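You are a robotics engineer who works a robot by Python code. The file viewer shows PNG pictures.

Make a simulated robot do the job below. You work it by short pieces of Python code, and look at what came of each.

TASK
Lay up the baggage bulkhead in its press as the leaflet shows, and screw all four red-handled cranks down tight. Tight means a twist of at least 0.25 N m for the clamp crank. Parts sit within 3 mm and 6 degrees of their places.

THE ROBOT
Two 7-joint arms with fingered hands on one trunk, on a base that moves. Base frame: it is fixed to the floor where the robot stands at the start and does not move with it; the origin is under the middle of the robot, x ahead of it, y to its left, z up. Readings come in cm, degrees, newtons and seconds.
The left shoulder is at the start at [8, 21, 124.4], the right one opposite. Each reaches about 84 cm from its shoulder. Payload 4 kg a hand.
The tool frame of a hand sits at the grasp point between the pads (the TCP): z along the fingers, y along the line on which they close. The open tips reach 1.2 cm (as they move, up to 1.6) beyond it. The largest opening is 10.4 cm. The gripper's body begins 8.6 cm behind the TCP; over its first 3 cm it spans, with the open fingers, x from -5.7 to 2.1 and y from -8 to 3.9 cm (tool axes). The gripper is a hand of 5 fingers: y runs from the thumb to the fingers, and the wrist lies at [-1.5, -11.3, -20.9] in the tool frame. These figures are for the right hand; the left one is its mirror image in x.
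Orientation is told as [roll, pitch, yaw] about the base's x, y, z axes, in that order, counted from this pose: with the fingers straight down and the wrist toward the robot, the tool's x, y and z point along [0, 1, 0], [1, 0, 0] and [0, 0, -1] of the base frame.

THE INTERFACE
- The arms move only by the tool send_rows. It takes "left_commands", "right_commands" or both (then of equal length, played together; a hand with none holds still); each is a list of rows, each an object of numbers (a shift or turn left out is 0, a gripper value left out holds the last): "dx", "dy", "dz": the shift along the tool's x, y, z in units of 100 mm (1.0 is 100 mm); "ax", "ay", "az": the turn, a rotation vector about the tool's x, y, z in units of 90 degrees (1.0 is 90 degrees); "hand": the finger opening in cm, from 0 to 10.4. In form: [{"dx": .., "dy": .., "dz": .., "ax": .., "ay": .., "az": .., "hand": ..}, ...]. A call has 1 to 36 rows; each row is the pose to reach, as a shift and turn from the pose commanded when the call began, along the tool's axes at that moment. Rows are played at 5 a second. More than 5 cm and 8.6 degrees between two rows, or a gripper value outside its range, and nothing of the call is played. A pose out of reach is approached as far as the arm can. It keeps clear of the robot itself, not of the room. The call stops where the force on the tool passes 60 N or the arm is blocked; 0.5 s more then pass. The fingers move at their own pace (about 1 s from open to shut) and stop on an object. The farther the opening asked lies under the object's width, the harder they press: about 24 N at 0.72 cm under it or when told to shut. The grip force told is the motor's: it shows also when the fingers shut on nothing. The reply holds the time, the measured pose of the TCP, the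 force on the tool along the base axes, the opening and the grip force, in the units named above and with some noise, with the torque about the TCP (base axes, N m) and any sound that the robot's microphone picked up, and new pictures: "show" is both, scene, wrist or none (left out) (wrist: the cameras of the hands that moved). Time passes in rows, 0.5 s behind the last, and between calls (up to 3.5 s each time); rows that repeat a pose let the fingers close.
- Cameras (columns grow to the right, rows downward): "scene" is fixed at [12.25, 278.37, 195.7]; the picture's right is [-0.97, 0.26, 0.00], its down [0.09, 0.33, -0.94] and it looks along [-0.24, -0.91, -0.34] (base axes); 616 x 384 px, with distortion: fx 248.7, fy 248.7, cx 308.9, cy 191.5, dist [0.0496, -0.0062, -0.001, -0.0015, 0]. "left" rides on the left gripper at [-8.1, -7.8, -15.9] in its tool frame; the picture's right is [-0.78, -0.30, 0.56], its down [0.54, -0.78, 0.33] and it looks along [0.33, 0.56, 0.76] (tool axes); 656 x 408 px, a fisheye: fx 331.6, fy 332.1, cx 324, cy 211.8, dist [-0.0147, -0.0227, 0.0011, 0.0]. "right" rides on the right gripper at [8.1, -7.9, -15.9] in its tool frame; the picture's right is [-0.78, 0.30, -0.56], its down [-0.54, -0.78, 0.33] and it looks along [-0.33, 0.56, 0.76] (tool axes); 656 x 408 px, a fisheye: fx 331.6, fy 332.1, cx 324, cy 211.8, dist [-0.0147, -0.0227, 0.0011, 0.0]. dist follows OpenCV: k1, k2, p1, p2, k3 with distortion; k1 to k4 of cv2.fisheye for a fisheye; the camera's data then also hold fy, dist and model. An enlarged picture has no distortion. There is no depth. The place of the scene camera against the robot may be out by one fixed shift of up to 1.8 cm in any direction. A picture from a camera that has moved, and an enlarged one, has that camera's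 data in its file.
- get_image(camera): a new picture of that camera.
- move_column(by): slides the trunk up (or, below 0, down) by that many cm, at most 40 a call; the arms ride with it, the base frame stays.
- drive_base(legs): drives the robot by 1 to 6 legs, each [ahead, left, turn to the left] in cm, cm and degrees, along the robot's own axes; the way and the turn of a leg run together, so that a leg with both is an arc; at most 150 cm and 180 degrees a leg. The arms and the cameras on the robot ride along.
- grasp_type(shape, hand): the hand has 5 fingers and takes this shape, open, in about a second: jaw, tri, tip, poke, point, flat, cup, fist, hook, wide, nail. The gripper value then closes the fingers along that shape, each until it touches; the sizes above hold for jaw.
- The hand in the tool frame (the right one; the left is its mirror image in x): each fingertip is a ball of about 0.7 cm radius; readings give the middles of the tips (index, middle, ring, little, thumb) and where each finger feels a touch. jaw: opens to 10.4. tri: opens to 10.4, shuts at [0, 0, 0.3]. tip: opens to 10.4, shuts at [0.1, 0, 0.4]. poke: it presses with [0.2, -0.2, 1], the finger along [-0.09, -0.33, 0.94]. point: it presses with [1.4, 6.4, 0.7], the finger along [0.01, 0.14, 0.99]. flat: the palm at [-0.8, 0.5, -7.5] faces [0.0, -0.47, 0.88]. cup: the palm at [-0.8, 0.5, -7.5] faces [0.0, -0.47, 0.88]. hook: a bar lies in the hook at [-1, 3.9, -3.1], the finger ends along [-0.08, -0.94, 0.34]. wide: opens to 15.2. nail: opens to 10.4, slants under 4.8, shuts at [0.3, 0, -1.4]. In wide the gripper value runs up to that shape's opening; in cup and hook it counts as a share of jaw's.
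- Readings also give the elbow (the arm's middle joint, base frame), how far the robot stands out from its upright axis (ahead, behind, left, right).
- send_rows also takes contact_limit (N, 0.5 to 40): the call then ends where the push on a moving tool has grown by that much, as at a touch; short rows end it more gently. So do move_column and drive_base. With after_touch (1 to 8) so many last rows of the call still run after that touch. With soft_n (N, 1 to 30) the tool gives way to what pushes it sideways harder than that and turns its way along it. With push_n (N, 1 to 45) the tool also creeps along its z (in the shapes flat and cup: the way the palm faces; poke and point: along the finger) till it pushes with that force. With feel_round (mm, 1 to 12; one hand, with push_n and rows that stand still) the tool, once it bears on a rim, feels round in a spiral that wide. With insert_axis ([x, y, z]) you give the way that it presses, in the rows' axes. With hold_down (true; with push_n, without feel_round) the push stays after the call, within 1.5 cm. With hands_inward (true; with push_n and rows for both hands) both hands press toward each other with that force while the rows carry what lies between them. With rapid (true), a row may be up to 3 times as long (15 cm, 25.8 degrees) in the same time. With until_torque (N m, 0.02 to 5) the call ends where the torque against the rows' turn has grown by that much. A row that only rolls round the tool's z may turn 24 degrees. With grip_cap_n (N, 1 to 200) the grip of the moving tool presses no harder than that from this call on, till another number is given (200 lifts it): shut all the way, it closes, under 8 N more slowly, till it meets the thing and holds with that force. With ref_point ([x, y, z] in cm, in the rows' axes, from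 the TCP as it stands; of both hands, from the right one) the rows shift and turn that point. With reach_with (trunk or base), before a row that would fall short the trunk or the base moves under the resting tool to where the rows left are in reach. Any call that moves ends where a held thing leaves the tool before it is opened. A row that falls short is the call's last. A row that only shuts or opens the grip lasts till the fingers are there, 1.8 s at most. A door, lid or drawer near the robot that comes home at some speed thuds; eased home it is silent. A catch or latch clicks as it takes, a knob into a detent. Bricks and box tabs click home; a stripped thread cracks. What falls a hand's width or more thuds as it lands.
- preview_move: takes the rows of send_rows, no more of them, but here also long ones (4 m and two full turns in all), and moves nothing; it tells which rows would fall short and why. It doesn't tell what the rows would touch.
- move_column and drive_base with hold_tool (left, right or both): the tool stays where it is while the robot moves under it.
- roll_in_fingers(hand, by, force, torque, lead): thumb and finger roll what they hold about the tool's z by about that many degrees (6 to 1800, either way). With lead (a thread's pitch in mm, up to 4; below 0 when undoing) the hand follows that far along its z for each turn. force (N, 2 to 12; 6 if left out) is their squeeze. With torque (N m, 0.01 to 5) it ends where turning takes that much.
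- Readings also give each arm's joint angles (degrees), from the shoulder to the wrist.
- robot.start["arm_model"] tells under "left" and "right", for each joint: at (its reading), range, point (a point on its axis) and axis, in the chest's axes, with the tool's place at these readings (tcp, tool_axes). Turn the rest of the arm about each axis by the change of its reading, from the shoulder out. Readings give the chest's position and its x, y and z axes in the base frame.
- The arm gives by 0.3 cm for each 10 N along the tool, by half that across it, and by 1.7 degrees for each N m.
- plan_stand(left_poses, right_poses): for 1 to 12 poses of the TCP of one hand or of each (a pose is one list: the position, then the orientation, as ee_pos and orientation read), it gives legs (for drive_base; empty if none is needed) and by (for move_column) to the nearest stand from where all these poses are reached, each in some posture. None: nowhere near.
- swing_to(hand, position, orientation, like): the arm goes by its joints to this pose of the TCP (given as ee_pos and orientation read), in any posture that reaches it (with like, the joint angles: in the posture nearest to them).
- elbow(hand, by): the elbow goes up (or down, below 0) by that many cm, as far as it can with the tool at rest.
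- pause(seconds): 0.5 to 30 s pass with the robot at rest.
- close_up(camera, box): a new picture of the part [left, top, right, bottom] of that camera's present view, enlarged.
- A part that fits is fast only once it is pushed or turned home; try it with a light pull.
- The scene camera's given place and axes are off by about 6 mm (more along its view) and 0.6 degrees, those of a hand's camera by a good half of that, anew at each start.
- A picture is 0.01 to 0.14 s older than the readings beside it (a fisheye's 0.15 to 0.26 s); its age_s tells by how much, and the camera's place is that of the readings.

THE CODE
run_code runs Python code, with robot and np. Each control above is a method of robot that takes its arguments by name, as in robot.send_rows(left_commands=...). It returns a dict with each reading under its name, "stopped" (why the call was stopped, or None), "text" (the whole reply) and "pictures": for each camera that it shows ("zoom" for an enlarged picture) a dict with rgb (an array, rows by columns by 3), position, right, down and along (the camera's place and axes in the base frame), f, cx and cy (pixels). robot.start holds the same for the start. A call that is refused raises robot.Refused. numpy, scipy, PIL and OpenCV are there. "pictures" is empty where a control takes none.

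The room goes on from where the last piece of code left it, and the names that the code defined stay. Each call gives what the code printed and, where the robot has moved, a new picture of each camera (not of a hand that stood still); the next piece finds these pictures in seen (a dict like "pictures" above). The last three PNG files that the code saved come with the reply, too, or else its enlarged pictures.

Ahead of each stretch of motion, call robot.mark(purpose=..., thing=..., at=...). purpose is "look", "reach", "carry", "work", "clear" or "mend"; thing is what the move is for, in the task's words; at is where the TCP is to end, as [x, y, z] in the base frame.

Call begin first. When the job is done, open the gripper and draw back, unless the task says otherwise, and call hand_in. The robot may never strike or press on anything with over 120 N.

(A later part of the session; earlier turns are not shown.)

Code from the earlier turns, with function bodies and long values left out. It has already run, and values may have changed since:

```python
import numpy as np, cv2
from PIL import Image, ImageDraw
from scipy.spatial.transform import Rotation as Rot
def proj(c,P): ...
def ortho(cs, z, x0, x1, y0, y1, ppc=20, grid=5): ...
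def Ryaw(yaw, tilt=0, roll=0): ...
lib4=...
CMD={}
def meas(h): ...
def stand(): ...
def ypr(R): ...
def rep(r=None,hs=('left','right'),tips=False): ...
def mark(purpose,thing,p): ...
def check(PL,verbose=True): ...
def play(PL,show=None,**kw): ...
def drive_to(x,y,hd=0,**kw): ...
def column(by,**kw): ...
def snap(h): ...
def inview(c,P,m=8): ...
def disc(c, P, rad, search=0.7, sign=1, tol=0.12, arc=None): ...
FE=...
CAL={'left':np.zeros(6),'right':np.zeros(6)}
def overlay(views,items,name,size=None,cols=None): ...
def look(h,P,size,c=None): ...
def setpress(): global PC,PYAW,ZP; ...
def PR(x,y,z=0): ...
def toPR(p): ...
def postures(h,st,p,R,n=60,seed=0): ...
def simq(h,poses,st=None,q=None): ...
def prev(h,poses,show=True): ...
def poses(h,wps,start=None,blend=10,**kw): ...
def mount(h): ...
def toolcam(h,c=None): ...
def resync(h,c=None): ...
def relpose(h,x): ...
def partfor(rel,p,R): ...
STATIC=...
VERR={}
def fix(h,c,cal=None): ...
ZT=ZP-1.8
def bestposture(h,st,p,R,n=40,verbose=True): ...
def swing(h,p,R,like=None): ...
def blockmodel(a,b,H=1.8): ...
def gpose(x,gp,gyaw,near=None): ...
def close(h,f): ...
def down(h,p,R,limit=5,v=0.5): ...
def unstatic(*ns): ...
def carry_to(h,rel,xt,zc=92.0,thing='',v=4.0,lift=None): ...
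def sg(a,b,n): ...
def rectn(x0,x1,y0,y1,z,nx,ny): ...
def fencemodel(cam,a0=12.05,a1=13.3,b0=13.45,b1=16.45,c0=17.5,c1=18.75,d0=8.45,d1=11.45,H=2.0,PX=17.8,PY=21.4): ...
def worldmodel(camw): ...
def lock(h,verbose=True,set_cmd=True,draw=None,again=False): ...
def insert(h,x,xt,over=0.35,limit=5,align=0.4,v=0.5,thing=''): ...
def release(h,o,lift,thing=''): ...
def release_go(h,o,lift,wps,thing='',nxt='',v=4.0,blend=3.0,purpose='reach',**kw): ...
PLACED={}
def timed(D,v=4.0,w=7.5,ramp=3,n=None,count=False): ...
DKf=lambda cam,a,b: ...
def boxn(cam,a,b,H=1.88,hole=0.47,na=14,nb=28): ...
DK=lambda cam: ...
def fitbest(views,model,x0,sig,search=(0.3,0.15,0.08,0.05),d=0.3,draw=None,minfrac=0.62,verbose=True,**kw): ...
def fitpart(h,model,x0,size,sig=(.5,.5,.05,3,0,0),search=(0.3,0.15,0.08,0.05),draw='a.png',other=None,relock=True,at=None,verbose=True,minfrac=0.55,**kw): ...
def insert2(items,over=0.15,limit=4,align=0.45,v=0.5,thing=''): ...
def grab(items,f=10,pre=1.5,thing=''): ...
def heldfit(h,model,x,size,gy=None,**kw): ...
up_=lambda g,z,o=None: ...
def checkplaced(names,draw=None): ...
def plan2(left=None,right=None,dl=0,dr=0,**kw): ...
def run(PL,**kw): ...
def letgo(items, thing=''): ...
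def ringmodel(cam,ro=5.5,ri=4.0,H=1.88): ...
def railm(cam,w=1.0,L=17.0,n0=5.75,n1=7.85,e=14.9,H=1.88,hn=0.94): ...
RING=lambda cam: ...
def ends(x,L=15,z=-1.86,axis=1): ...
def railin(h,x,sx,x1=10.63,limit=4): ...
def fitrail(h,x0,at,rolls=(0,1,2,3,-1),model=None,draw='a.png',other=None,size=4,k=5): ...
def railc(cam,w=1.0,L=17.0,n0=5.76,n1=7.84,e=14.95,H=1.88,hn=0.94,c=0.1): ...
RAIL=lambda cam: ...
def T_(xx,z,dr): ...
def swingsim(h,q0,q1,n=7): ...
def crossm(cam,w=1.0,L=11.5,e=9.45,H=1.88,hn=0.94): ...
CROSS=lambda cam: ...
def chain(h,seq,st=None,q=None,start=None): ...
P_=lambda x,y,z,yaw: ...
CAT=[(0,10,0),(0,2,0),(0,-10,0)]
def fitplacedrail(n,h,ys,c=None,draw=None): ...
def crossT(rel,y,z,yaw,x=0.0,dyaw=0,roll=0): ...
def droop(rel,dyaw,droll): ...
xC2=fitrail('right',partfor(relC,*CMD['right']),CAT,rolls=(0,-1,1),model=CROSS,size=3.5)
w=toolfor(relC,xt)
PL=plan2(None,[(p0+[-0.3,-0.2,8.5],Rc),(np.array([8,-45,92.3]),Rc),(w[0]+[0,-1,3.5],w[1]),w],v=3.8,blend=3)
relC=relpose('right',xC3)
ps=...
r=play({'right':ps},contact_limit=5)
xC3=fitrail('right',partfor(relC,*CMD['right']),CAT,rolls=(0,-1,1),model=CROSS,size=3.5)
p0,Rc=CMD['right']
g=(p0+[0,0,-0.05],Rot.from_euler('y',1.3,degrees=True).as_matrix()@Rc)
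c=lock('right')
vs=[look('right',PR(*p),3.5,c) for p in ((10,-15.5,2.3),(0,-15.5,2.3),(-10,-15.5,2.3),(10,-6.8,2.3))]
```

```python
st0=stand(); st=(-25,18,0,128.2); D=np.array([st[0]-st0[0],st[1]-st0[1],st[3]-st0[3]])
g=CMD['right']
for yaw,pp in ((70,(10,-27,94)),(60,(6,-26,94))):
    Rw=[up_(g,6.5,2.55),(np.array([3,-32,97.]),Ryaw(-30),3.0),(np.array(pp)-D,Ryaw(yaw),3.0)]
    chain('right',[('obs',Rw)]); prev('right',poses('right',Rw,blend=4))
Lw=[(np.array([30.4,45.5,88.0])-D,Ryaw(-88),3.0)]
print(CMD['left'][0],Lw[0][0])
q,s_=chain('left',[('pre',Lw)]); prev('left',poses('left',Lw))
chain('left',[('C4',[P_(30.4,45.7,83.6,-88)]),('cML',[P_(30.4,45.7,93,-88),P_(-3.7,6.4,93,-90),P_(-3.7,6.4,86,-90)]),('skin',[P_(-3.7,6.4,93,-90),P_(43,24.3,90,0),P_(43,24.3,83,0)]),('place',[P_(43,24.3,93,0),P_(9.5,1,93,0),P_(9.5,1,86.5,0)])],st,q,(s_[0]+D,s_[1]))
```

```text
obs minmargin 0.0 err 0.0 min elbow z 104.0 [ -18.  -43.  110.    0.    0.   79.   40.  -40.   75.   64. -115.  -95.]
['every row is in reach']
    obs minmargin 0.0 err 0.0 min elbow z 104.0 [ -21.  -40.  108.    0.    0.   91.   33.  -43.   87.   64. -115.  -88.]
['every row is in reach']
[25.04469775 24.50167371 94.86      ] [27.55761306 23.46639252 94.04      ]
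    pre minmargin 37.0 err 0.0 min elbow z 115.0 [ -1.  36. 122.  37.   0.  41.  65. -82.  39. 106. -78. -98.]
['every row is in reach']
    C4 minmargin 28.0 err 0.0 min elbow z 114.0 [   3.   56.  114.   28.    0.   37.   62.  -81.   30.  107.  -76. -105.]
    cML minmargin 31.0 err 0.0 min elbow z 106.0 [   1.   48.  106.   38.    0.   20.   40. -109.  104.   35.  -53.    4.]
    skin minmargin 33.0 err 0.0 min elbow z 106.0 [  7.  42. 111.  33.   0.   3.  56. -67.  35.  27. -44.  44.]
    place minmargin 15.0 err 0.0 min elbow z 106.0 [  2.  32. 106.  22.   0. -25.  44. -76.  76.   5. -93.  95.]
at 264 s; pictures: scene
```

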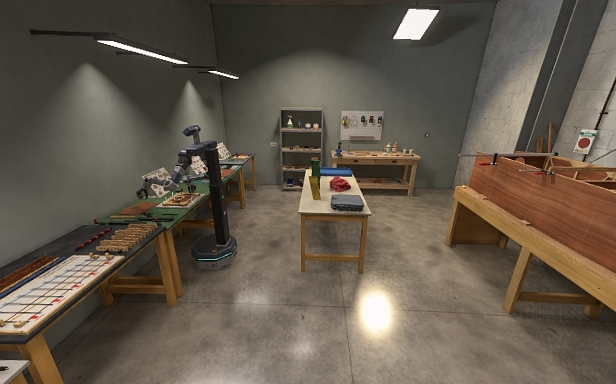

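```python
cref={h:snap(h) for h in ('left','right')}
def fakecam(h,p,R):
    mp,mr=mount(h); c=dict(cref[h]); c['position']=np.array(p)+R@mp; M=mr@R.T; c['right'],c['down'],c['along']=M; return c
pts=[PR(10.5,6.8,3),PR(-10.5,6.8,3),PR(7.25,12.75,4),PR(-7.25,12.75,4),PR(7.25,-12.75,4),PR(-7.25,-12.75,4)]
for pp,yaw,tilt in (((5,-26,94),45,15),((3,-26,93),40,18),((0,-26,93),40,15),((5,-27,92),50,12)):
    R=Ryaw(yaw,tilt); c=fakecam('right',pp,R); print(pp,yaw,tilt,[proj(c,P).round().tolist() for P in pts])
    Rw=[up_(g,6.5,2.55),(np.array([0,-32,97.]),Ryaw(-30),3.0),(np.array(pp)-D,R,3.0)]
    chain('right',[('obs',Rw)])
```

```text
(5, -26, 94) 45 15 [[202.0, 51.0], [47.0, 35.0], [176.0, 18.0], [79.0, 5.0], [228.0, 163.0], [63.0, 168.0]]
    obs minmargin 8.0 err 0.0 min elbow z 108.0 [-34. -45. 116.  13.   0. -59. -53.  92.  86. 105. -82. -84.]
(3, -26, 93) 40 18 [[193.0, 51.0], [38.0, 38.0], [164.0, 19.0], [68.0, 8.0], [236.0, 159.0], [74.0, 172.0]]
    obs minmargin 8.0 err 0.0 min elbow z 108.0 [-37. -44. 119.   8.   0. -52. -58.  82.  87. 114. -74. -89.]
(0, -26, 93) 40 15 [[217.0, 45.0], [65.0, 32.0], [189.0, 13.0], [92.0, 2.0], [265.0, 152.0], [115.0, 164.0]]
    obs minmargin 4.0 err 0.0 min elbow z 108.0 [-39. -43. 121.   4.   0. -48. -62.  78.  90. 115. -73. -90.]
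(5, -27, 92) 50 12 [[233.0, 32.0], [79.0, 4.0], [209.0, -0.0], [113.0, -20.0], [251.0, 136.0], [82.0, 123.0]]
    obs minmargin 8.0 err 0.0 min elbow z 108.0 [-32. -46. 116.  13.   0. -64. -53.  94.  81. 102. -85. -89.]
at 264 s; pictures: none, as the robot has not moved
```

```python
pp=(5,-26,94); R=Ryaw(45,15)
Rw=[up_(g,6.5,2.55),(np.array([4,-32,97.]),Ryaw(-30),3.0),(np.array(pp)-D,R,3.0)]
PL=plan2([(np.array([30.4,45.5,88.5])-D,Ryaw(-88),3.0)],Rw,v=4,w=8,blend=4); s=simq('right',PL['right']); print(s[::2].round(),check(PL))
```

```text
[[ -33.  -17.  108.   13.    0.   39.  -29.  -65.   99.  -60. -102.  113.]
 [ -33.  -18.  108.    8.    0.   35.  -27.  -65.  111.  -62. -107.  101.]
 [ -34.  -20.  108.   19.    0.   24.  -28.  -49.  119.  -58.  -96.   83.]
 [ -36.  -21.  109.   21.    0.   18.  -30.  -32.  126.  -48.  -82.   62.]
 [ -36.  -21.  109.   16.    0.   17.  -30.  -15.  131.  -28.  -71.   35.]
 [ -35.  -21.  109.   15.    0.   15.  -28.    6.  132.    0.  -66.    5.]
 [ -33.  -21.  108.   19.    0.   13.  -24.   27.  128.   30.  -70.  -25.]
 [ -27.  -22.  105.   27.    0.   11.  -13.   46.  120.   47.  -86.  -52.]
 [ -16.  -24.  104.    3.    0.   14.    8.   60.  108.   44. -112.  -76.]
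 [ -20.  -32.  105.    0.    0.   83.   16.  -14.   95.   59. -115.  -82.]
 [ -21.  -35.  106.    0.    0.   92.   24.  -27.   87.   66. -115.  -86.]
 [ -21.  -36.  106.    0.    0.   93.   25.  -28.   86.   68. -115.  -86.]] True
at 264 s; pictures: scene
```

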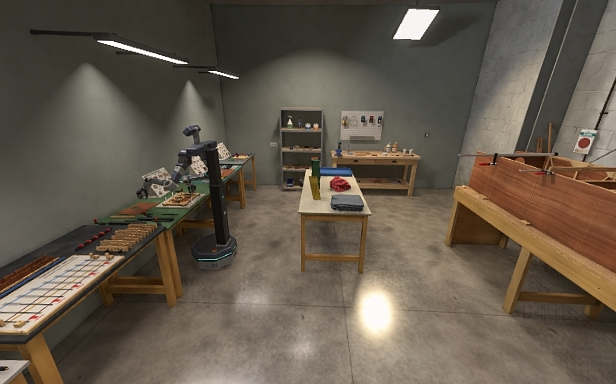

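```python
P1=np.array(pp)-D
qs=postures('right',stand(),P1,R,n=50)
q0=np.radians(simq('right',poses('right',[up_(g,9)]))[-1,5:]); print(np.degrees(q0).round())
q1=bestposture('right',stand(),P1,R); swingsim('right',q0,q1,9)
```

```text
[ 107.   92. -130.   86.  164.  -52. -115.] margin 0 elbow [-30. -53. 137.]
[ 101.   27.  -40.   86.   73. -111.  -85.] margin 4 elbow [-23. -37. 107.]
[-60. -66.  79.  86. 120. -70. -89.] margin 0 elbow [-35. -48. 122.]
[  29.   80.  115.   86.  -68. -115. -165.] margin 0 elbow [  7. -38. 130.]
[ -83.  -26.  146.   86.   70. -113.  -86.] margin 1 elbow [-22. -36. 107.]
[  48.  102.  147.   86. -100.  -87. -168.] margin 0 elbow [  0. -46. 142.]
[ 107.   92. -130.   86.  -16.   52.   65.] margin 0 elbow [-30. -53. 137.]
[ 106.   29.  -48.   86. -104.  108.   96.] margin 1 elbow [-25. -38. 107.]
[  93.   25.  -29.   86. -112.  115.   94.] margin 0 elbow [-21. -36. 106.]
[-61. -66.  79.  86. -60.  70.  91.] margin 0 elbow [-35. -48. 122.]
[ 29.  80. 115.  86. 112. 115.  15.] margin 0 elbow [  7. -38. 130.]
[ -73.  -30.  130.   86. -102.  107.   96.] margin 8 elbow [-25. -38. 108.]
[ 48. 102. 147.  86.  80.  87.  12.] margin 0 elbow [  0. -46. 142.]
[  44.  -28.  -76.  111.  -65. -115.  104.]
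[-61. -46. 102.  86.  96. -90. -83.] margin 20 elbow [-32. -42. 113.]
[ -3.4 -16.7  95.3] [-91.64   0.09   0.73] [-32. -16. 108.]
[-12.2 -15.6  88.3] [-76.68 -16.82 -25.48] [-35. -18. 109.]
[-20.7 -16.4  84.9] [-70.51 -40.21 -41.65] [-37. -21. 110.]
[-26.5 -19.   83.8] [-65.17 -63.19 -45.63] [-39. -24. 111.]
[-28.6 -23.2  83.7] [-18.82 -77.25  -1.67] [-39. -27. 111.]
[-26.4 -28.8  84. ] [ 28.21 -63.25  43.98] [-39. -31. 112.]
[-19.9 -35.5  85.5] [ 31.33 -38.78  40.85] [-38. -35. 112.]
[ -9.7 -42.3  90.1] [ 33.71 -11.1   25.95] [-35. -39. 113.]
[  2.2 -48.  100. ] [45. 15.  0.] [-32. -42. 113.]
at 264 s; pictures: none, as the robot has not moved
```

```python
for pp,yaw in (((13,-24,95),22),((14,-24,95),30),((16,-24,95),25)):
    R=Ryaw(yaw); c=fakecam('right',pp,R); print(pp,yaw,[proj(c,P).round().tolist() for P in pts])
    Rw=[up_(g,6.5,2.55),(np.array([4,-29,96.]),Ryaw(-45),3.0),(np.array(pp)-D,R,3.0)]
    PL=plan2([(np.array([30.4,45.5,88.5])-D,Ryaw(-88),3.0)],Rw,v=4,w=8,blend=4); s=simq('right',PL['right']); print(s[::2].round(),check(PL))
```

```text
(13, -24, 95) 22 [[66.0, 42.0], [-82.0, 152.0], [30.0, 18.0], [-66.0, 87.0], [120.0, 219.0], [-16.0, 333.0]]
[[ -33.  -17.  108.   13.    0.   39.  -29.  -65.   99.  -60. -102.  113.]
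 [ -32.  -18.  108.    8.    0.   36.  -27.  -66.  110.  -61. -107.  101.]
 [ -34.  -20.  108.   19.    0.   26.  -26.  -50.  118.  -57.  -96.   82.]
 [ -34.  -20.  108.   22.    0.   22.  -27.  -34.  125.  -47.  -83.   60.]
 [ -34.  -20.  108.   18.    0.   22.  -25.  -18.  129.  -28.  -73.   33.]
 [ -31.  -20.  107.   19.    0.   23.  -19.   -1.  128.   -2.  -72.    3.]
 [ -25.  -22.  105.   24.    0.   26.   -8.   12.  123.   18.  -82.  -25.]
 [ -18.  -25.  104.   19.    0.   31.    6.   19.  114.   28.  -96.  -46.]
 [ -14.  -29.  105.    9.    0.   35.   17.   20.  103.   30. -106.  -61.]
 [ -12.  -30.  106.    7.    0.   37.   21.   20.  100.   31. -108.  -65.]] True
(14, -24, 95) 30 [[93.0, 30.0], [-64.0, 109.0], [61.0, 1.0], [-41.0, 50.0], [120.0, 205.0], [-29.0, 292.0]]
[[ -33.  -17.  108.   13.    0.   39.  -29.  -65.   99.  -60. -102.  113.]
 [ -32.  -18.  108.    8.    0.   36.  -27.  -66.  110.  -61. -107.  101.]
 [ -34.  -20.  108.   19.    0.   26.  -26.  -50.  119.  -57.  -96.   82.]
 [ -34.  -20.  108.   22.    0.   22.  -27.  -34.  125.  -47.  -83.   60.]
 [ -34.  -20.  108.   19.    0.   22.  -25.  -18.  128.  -28.  -73.   33.]
 [ -31.  -20.  107.   19.    0.   23.  -20.   -2.  128.   -3.  -72.    4.]
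 [ -26.  -22.  105.   23.    0.   25.   -9.   10.  124.   17.  -81.  -23.]
 [ -19.  -25.  104.   21.    0.   29.    4.   18.  115.   27.  -94.  -45.]
 [ -14.  -28.  105.    9.    0.   34.   17.   19.  103.   31. -106.  -62.]
 [ -11.  -31.  106.    5.    0.   37.   23.   19.   96.   31. -110.  -70.]
 [ -11.  -31.  106.    4.    0.   38.   24.   19.   95.   31. -111.  -71.]] True
(16, -24, 95) 25 [[54.0, 46.0], [-88.0, 150.0], [22.0, 20.0], [-70.0, 86.0], [90.0, 232.0], [-38.0, 334.0]]
[[ -33.  -17.  108.   13.    0.   39.  -29.  -65.   99.  -60. -102.  113.]
 [ -32.  -18.  108.    8.    0.   36.  -27.  -65.  110.  -61. -107.  100.]
 [ -34.  -20.  108.   19.    0.   26.  -26.  -49.  119.  -57.  -96.   81.]
 [ -34.  -20.  108.   22.    0.   22.  -27.  -33.  125.  -46.  -82.   58.]
 [ -33.  -20.  108.   19.    0.   22.  -24.  -17.  128.  -25.  -73.   30.]
 [ -29.  -21.  106.   20.    0.   24.  -17.   -1.  127.   -1.  -74.    0.]
 [ -23.  -23.  105.   27.    0.   27.   -4.   10.  120.   18.  -83.  -26.]
 [ -17.  -26.  104.   19.    0.   32.   10.   15.  110.   27.  -96.  -47.]
 [ -12.  -30.  106.   11.    0.   36.   21.   15.   98.   30. -104.  -61.]
 [ -11.  -31.  106.    9.    0.   38.   24.   15.   94.   31. -106.  -65.]] True
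at 264 s; pictures: scene
```

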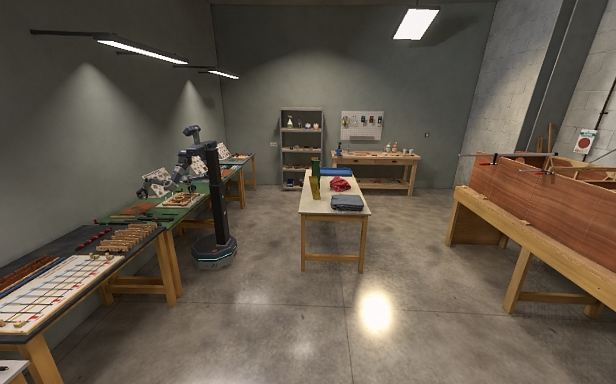

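```python
Rw=[up_(g,6.5,2.55),(np.array([4,-29,96.]),Ryaw(-45),3.0),(np.array((13,-24,94))-D,Ryaw(20),3.0)]
PL=plan2([(np.array([30.4,45.5,87.5])-D,Ryaw(-88),2.9)],Rw,v=4,w=8,blend=4)
mark('reach','cross piece',[30.4,45.5,87.5]); r=run(PL); assert not r['stopped']
r=drive_to(-25,18,0); r=column(128.2-stand()[3])
c=lock('left'); lock('right')
vs=[look('left',[xx,45.7,83.85],7,c) for xx in (26,38)]; ortho(vs,83.85,18,50,36,56,ppc=30).save('b.png')
```

```text
> left joints allow a turn about the tool's z of: [30.0, -230.0]
  > right joints allow a turn about the tool's z of: [260.0, -160.0]
t 268.5 stand [-27.84  -4.03   0.   134.18]
left p [27.53 23.73 93.63] ypr [-87.9   0.3   0. ] | meas-cmd [-0.02  0.27  0.09] [-0.3 -0.   0.1]
    F [ 0.1 -0.2  0.2] T [ 0.01  0.01 -0.01] open 2.86 grip 0.0 tri elbow [ -1.  36. 121.] q [ 41.  64. -79.  37. 104. -79. -99.]
right p [ 10.36 -45.87  99.99] ypr [19.8 -0.3  0.2] | meas-cmd [ 0.2   0.16 -0.05] [ 0.1  0.4 -0.2]
    F [ 0.1 -0.5  0. ] T [0.01 0.01 0.01] open 3.0 grip 0.0 tri elbow [-14. -30. 105.] q [  42.   18.   12.  101.   32. -104.  -61.]
t 270.8 stand [-25.09  17.96  -0.3  134.07]
left p [30.63 46.38 93.45] ypr [-88.    0.2   0. ] | meas-cmd [0. 0. 0.] [0. 0. 0.]
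    F [0.1 1.4 0.2] T [ 0.01 -0.01  0.03] open 2.86 grip 0.1 tri elbow [  2.  58. 121.] q [ 41.  64. -79.  37. 104. -79. -99.]
right p [ 13.3  -23.22 100.03] ypr [19.8 -0.3  0.1] | meas-cmd [0. 0. 0.] [0. 0. 0.]
    F [-0.1  0.8 -0.3] T [-0.01  0.02 -0.01] open 3.0 grip 0.1 tri elbow [-11.  -8. 105.] q [  42.   18.   12.  101.   32. -104.  -61.]
t 272.1 stand [-25.08  17.97  -0.3  128.58]
left p [30.56 46.19 87.6 ] ypr [-87.9  -0.   -0.1] | meas-cmd [0. 0. 0.] [0. 0. 0.]
    F [0.  0.3 0.2] T [-0.01 -0.   -0.03] open 2.86 grip 0.0 tri elbow [  2.  58. 115.] q [  41.   64.  -79.   37.  104.  -79. -100.]
right p [ 13.2  -23.46  94.2 ] ypr [19.7 -0.3  0.3] | meas-cmd [0. 0. 0.] [0. 0. 0.]
    F [ 0.2  0.2 -0.1] T [-0.02 -0.03  0.03] open 3.0 grip 0.0 tri elbow [-11.  -8. 100.] q [  42.   18.   12.  101.   33. -104.  -61.]
lock left [(7, 60), (12, 20), (20, 20), (3, 20)] err [-0.62  0.43  0.3  -0.24 -0.51 -0.16]
   actual-cmd [-0.18 -0.25  0.25] [ 0.79 -0.2  -0.21]
lock right [(52, 55), (30, 30), (32, 33), (9, 17), (12, 16), (15, 16)] err [ 0.03 -0.07  0.08 -0.03  0.04  0.11]
   actual-cmd [ 0.04  0.11 -0.04] [-0.11 -0.07  0.05]
at 272 s; pictures: scene, right, left, b.png
```

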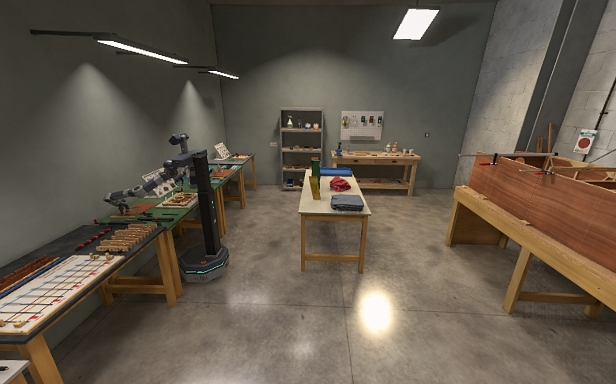

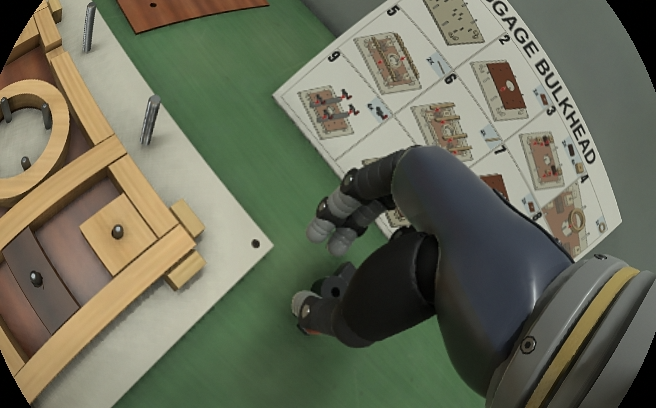

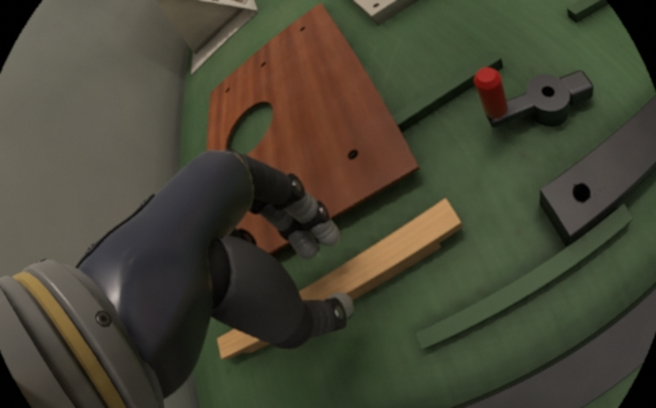

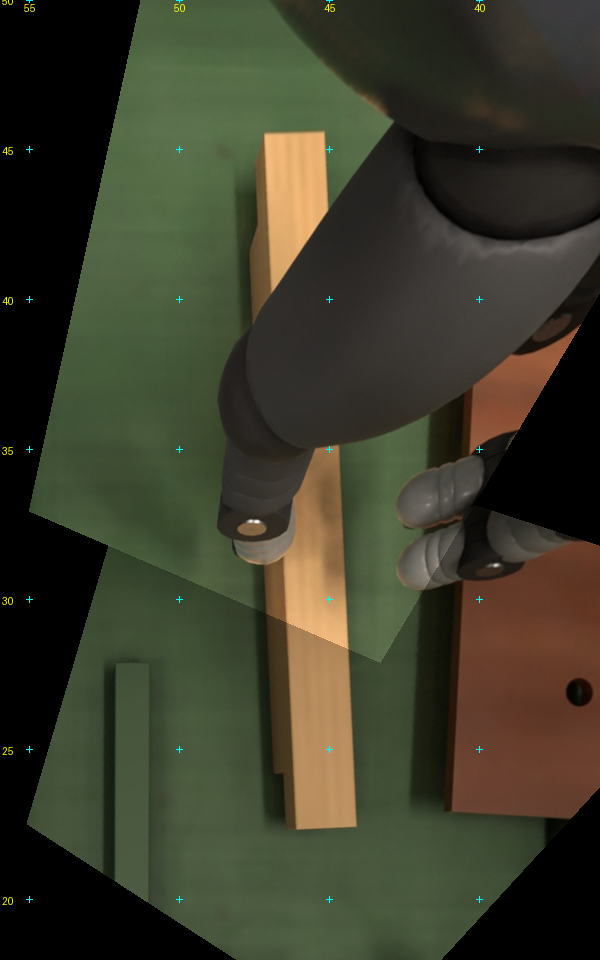

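```python
c=snap('left'); VERR.pop('left',None); c0=fix('left',c)
for n in STATIC:
    P,rad=FE[n]
    if inview(c0,P,10):
        z=look('left',P,2,c); Q,r_,q=disc(z,P,rad,0.8); print(n,np.round(P,2),Q.round(2),round(r_,2),round(q,2))
print(toolcam('left',c)[0],meas('left')[0])
```

```text
A_NR [25.64 11.06 82.55] [25.78 11.62 82.55] 0.46 0.96
A_MR [32.92 12.03 82.6 ] [33.01 12.58 82.6 ] 0.45 0.9
A_FR [40.07 10.33 82.54] [40.1  10.89 82.54] 0.45 0.98
A_NL [26.85 36.44 83.64] [27.06 36.78 83.64] 0.47 1.0
A_ML [34.06 34.75 83.54] [33.13 34.57 83.54] 0.34 0.42
A_FL [41.35 35.73 83.59] [40.86 36.16 83.59] 0.45 0.48
K2 [11.67 41.69 83.96] [11.94 41.95 83.96] 0.53 1.0
B1f [14.77 48.95 84.36] [15.   49.14 84.36] 0.61 0.69
[30.50307022 46.09730226 87.52993314] [30.55728234 46.19180767 87.6       ]
at 272 s; pictures: 1547_zoom.png, 1548_zoom.png, 1549_zoom.png
```

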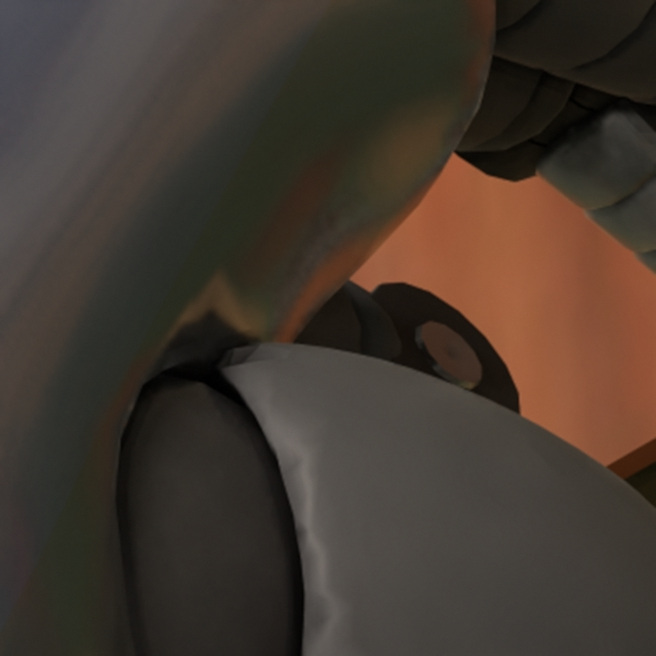

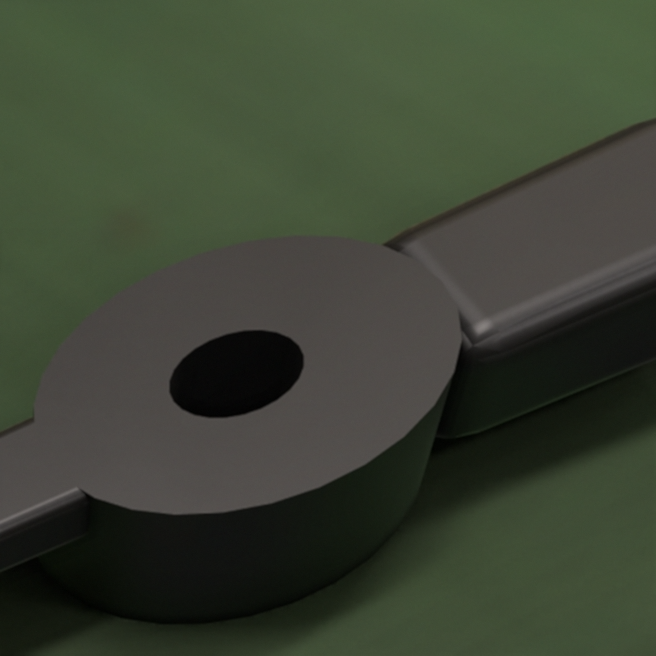

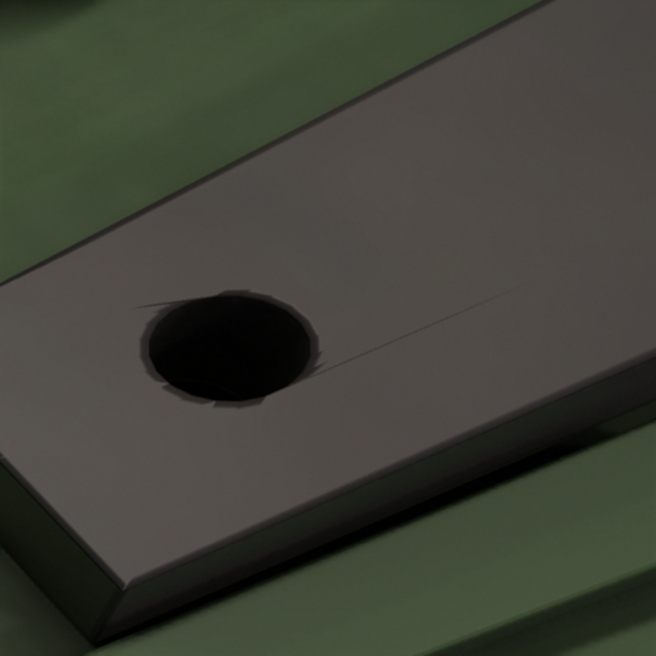

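```python
import inspect
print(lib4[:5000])
VERR.pop('left',None)
c=snap('left'); resync('left',c); print(meas('left'), CMD['left'])
Image.fromarray(c['rgb']).resize((1312,816),Image.BICUBIC).save('a.png')
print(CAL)
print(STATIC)
```

```text
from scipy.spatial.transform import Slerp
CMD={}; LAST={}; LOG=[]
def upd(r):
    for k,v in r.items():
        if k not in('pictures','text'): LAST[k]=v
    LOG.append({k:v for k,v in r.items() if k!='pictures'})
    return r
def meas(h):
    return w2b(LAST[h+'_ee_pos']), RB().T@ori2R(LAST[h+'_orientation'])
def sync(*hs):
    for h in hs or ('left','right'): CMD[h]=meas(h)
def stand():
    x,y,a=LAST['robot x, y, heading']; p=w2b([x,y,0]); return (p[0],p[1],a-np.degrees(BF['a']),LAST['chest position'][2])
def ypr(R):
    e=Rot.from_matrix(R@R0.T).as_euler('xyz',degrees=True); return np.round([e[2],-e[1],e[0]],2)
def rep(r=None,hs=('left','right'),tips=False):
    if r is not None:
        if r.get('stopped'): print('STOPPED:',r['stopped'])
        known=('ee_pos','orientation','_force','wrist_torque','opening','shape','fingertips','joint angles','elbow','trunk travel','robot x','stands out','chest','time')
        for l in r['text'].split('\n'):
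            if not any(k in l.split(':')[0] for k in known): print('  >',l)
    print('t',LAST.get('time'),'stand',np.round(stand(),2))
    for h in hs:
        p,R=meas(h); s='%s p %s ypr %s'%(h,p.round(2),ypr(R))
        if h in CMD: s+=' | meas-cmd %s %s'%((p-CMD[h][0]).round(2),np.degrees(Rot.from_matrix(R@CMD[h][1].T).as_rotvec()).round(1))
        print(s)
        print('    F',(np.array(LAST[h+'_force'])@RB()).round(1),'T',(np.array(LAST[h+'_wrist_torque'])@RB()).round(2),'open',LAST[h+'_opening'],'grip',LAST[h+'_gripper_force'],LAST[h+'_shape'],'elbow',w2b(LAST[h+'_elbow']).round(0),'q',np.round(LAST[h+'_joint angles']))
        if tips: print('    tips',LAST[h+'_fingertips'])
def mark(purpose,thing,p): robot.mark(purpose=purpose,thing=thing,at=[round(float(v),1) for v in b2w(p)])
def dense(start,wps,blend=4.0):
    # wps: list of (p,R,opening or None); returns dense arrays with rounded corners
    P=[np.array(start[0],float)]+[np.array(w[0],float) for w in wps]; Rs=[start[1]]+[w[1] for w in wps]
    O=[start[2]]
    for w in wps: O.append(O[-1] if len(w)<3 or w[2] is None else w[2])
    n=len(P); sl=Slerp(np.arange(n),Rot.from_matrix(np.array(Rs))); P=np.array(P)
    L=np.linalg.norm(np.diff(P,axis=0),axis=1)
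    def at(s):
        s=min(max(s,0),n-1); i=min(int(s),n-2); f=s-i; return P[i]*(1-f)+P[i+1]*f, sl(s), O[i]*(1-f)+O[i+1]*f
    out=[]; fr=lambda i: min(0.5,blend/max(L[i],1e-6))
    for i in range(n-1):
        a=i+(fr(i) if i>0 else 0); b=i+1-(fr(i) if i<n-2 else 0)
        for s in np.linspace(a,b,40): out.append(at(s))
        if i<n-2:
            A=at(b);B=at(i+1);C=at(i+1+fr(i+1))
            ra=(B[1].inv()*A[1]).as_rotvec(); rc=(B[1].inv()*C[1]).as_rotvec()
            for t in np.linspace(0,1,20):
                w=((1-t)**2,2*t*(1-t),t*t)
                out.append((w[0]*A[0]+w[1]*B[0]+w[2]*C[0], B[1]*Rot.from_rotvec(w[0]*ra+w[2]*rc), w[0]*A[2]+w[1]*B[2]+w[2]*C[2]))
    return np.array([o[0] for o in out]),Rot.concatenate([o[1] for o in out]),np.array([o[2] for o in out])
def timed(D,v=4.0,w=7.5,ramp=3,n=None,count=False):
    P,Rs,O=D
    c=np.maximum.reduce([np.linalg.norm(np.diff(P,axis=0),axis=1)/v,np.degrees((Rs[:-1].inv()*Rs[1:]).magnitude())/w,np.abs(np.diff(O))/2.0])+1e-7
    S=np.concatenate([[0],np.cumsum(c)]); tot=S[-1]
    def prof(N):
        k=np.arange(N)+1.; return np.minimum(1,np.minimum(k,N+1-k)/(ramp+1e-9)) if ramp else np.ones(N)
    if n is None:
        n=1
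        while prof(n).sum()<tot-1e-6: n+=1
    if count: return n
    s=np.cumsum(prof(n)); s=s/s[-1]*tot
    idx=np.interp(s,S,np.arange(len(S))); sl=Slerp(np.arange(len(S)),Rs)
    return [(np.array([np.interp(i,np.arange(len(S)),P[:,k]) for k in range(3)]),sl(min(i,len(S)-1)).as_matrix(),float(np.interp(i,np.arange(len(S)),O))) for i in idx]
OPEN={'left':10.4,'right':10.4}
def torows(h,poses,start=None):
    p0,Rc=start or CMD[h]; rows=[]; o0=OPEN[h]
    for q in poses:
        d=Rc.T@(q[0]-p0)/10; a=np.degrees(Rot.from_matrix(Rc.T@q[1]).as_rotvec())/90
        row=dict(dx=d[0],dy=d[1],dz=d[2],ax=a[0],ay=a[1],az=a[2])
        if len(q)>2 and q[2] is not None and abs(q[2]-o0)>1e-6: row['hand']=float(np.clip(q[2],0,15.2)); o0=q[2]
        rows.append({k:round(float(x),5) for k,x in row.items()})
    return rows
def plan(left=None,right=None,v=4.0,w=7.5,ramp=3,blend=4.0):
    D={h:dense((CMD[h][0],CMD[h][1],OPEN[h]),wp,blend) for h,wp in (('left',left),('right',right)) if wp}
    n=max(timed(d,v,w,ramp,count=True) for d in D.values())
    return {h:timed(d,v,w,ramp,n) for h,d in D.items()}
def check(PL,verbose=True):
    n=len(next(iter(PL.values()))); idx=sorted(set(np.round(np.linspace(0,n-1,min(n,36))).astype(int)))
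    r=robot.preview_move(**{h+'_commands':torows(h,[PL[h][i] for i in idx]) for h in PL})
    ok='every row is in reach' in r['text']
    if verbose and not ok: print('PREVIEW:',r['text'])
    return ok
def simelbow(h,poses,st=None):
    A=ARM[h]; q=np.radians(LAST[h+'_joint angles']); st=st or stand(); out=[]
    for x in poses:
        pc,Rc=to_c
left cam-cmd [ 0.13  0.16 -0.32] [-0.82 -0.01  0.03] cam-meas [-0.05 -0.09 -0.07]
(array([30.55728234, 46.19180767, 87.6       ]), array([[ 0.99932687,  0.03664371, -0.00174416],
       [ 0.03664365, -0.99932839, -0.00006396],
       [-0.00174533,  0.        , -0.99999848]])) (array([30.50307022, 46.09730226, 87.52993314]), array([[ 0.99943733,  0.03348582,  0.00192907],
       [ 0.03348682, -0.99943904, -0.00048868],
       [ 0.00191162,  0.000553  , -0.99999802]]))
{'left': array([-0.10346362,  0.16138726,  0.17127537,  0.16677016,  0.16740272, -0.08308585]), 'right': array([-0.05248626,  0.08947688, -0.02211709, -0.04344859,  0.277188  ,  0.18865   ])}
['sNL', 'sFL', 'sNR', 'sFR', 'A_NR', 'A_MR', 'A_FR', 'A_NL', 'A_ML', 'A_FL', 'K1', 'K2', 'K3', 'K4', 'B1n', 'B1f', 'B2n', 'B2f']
at 272 s; pictures: a.png
```

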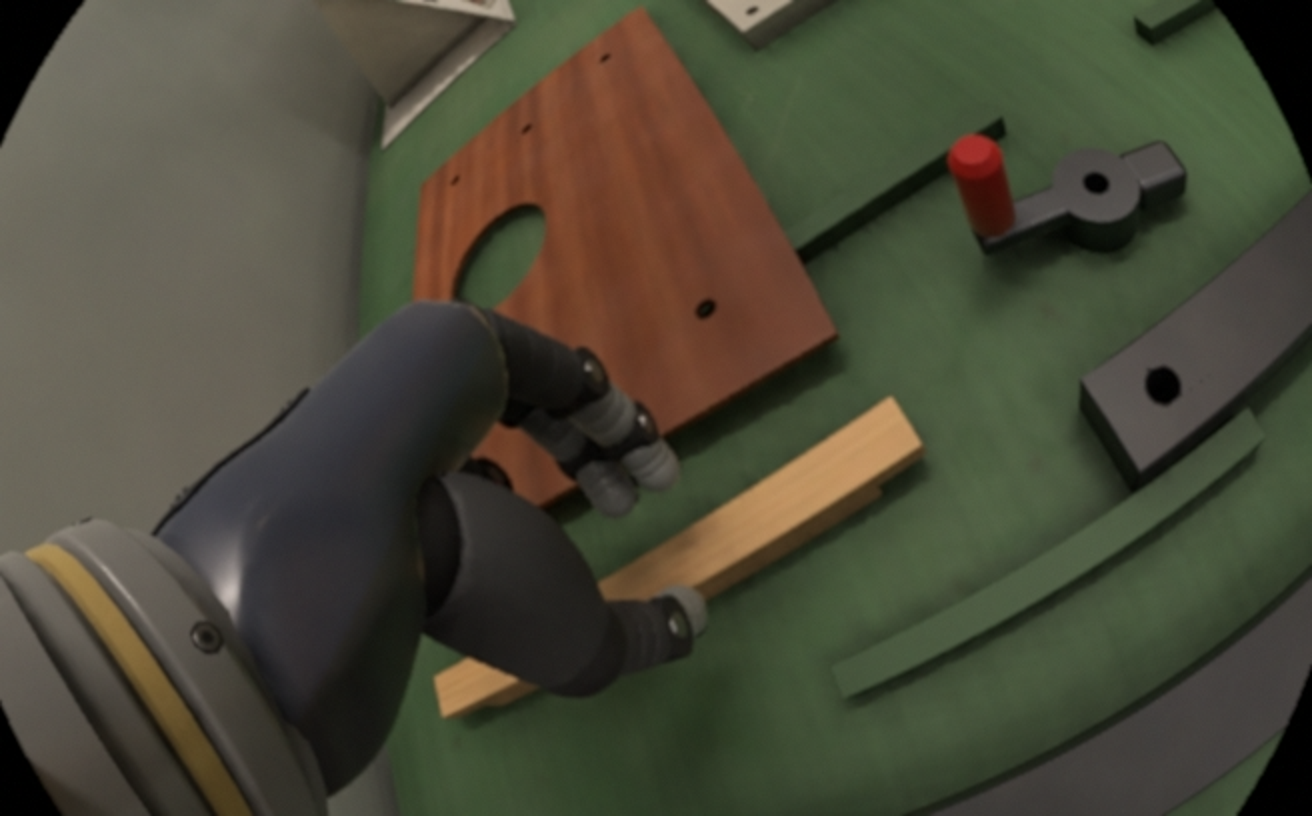

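```python
print('xC3',xC3.round(2),'xC2',np.round(xC2,2), PLACED)
xC4=fitpart('left',CROSS,[34.2,45.9,ZT+1.6,-87.4,0,0],3.2,sig=(.5,.5,.15,3,0,0),search=(0.5,0.25,0.1,0.05),at=[(0,10,0),(0,-10,0),(0,-5,0)],relock=False,minfrac=0.3)
print(xC4)
```

```text
xC3 [ -0.1  -16.38  86.24 -90.45  -0.31   0.04] xC2 [-0.03 15.61 86.05 89.71  0.67  0.32] {'S2': array([  7.06346724, -13.08813837,  86.04435093,   0.12526257,   0.        ,   0.        ]), 'S1': array([ -7.35944049, -13.20746717,  85.97222598,  -0.02345766,  -0.14510749,  -0.08063724]), 'S4': array([ 7.16846272, 12.35478361, 86.05425841, -0.17450583,  0.        ,  0.        ]), 'D2': array([ -0.15505723, -11.77302308,  86.04425841,  -0.17450583,   0.        ,   0.        ]), 'S3': array([-7.33147003, 12.39894621, 86.05425841, -0.17450583,  0.        ,  0.        ]), 'D1': array([-0.08561534, 11.02687117, 86.04425841, -0.17450583,  0.        ,  0.        ]), 'ring': array([ 3.463953  , -0.37835555, 86.08460074, 45.        ,  0.15547694, -0.12255837]), 'Rn': array([-10.62620777,  -0.38005384,  86.02624617,  -0.24594018,  -0.04386203,  -0.04683914]), 'Rf': array([10.37961501, -0.40505577, 86.03425841, -0.17450583,  0.        ,  0.        ]), 'C1': array([ -0.14110794,  -7.19304432,  86.03425841, -90.17450583,   0.        ,   0.        ]), 'C2': array([-0.07166605, 15.60684993, 86.03425841, 89.82549417,  0.        ,  0.        ]), 'C3': array([ -0.16906743, -16.37300174,  86.03425841, -90.17450583,   0.        ,   0.        ])}
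fit [34.01, 45.84, 83.71, -87.31, 0.0, 0.0] inliers [(55, 65), (66, 66), (40, 47)]
[ 34.00964152  45.84056194  83.70778204 -87.30938265   0.           0.        ]
at 272 s; pictures: a.png
```

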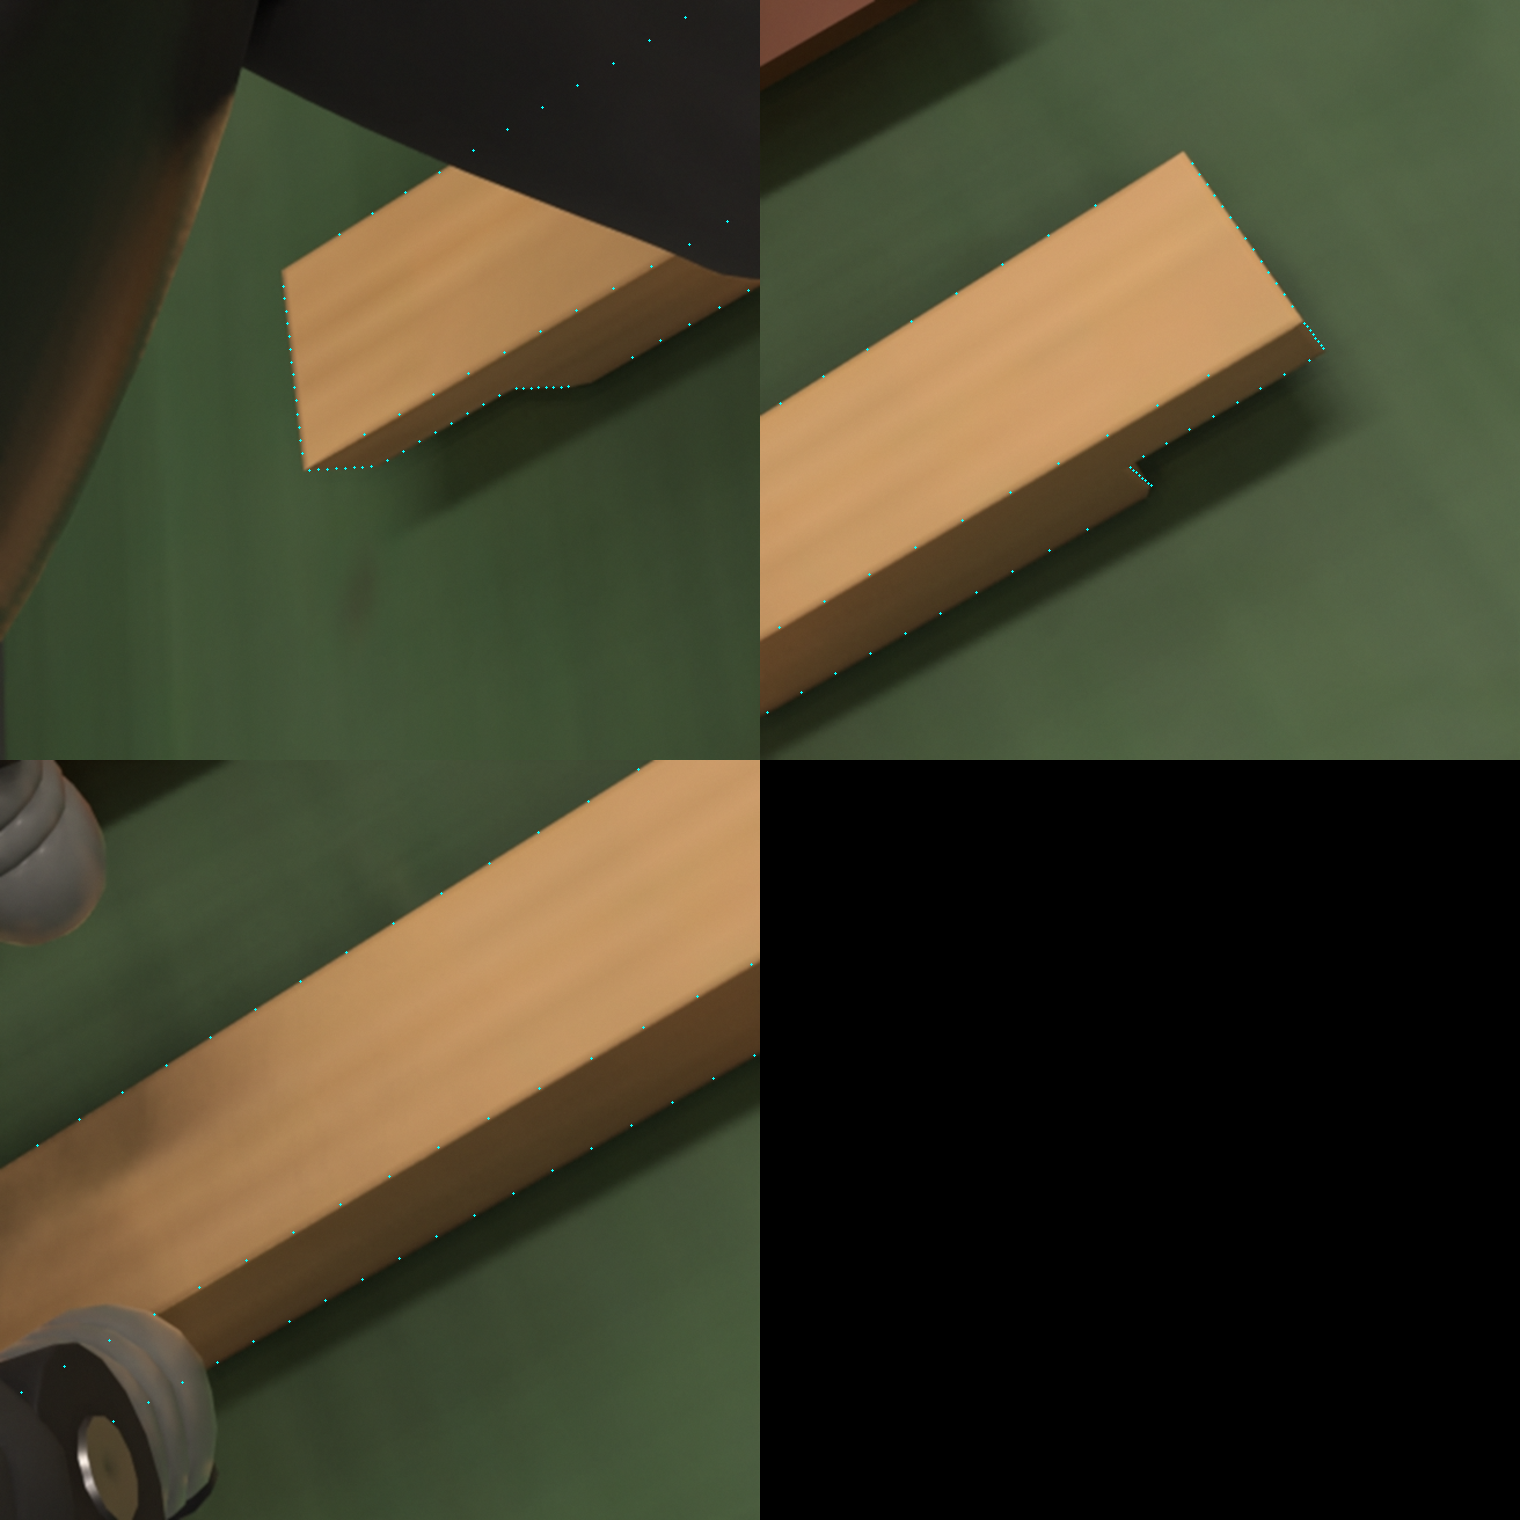

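```python
g=gpose(xC4,(0.15,-3.6,-0.2),0); print(g[0],ypr(g[1]))
grab({'left':g},f=16,thing='cross piece')
relC=relpose('left',xC4); print(relC)
```

```text
[30.42065167 45.52173296 83.50778204] [-87.31  -0.     0.  ]
  > left joints allow a turn about the tool's z of: [20.0, -220.0]
t 274.1 stand [-25.08  17.97  -0.3  128.58]
left p [30.44 45.65 83.52] ypr [-87.4   0.2  -0.2] | meas-cmd [0.02 0.13 0.01] [-0.2  0.2 -0.1]
    F [-0.8 -0.2  0.1] T [ 0.01  0.   -0.03] open 2.86 grip 0.1 tri elbow [  3.  56. 114.] q [  37.   61.  -78.   30.  103.  -77. -104.]
  > left_mean force: [0.2, -0.13, 0.24]
  > left_touch: [[-0.97, 0.85, 0.39], [0.82, 0.87, 0.29], -, -, [0.02, -1.18, 0.24]]
  > right_mean force: [0.06, -0.12, -0.11]
  > left joints allow a turn about the tool's z of: [20.0, -220.0]
t 275.2 stand [-25.08  17.97  -0.3  128.58]
left p [30.43 45.68 83.52] ypr [-87.4   0.1  -0.2] | meas-cmd [0.01 0.16 0.01] [-0.1  0.2 -0.1]
    F [0.8 0.  0.1] T [0.   0.   0.03] open 1.52 grip 16.2 tri elbow [  2.  56. 114.] q [  37.   61.  -78.   30.  103.  -77. -104.]
    tips [[-0.88, 1.24, 0.39], [0.97, 1.3, 0.27], [2.51, -0.75, -5.7], [3.57, -0.79, -6.35], [0.01, -1.7, 0.26]]
(array([ 0.15, -3.6 , -0.2 ]), array([[ 0.,  1.,  0.],
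       [ 1.,  0.,  0.],
       [ 0.,  0., -1.]]))
at 275 s; pictures: scene, left
```

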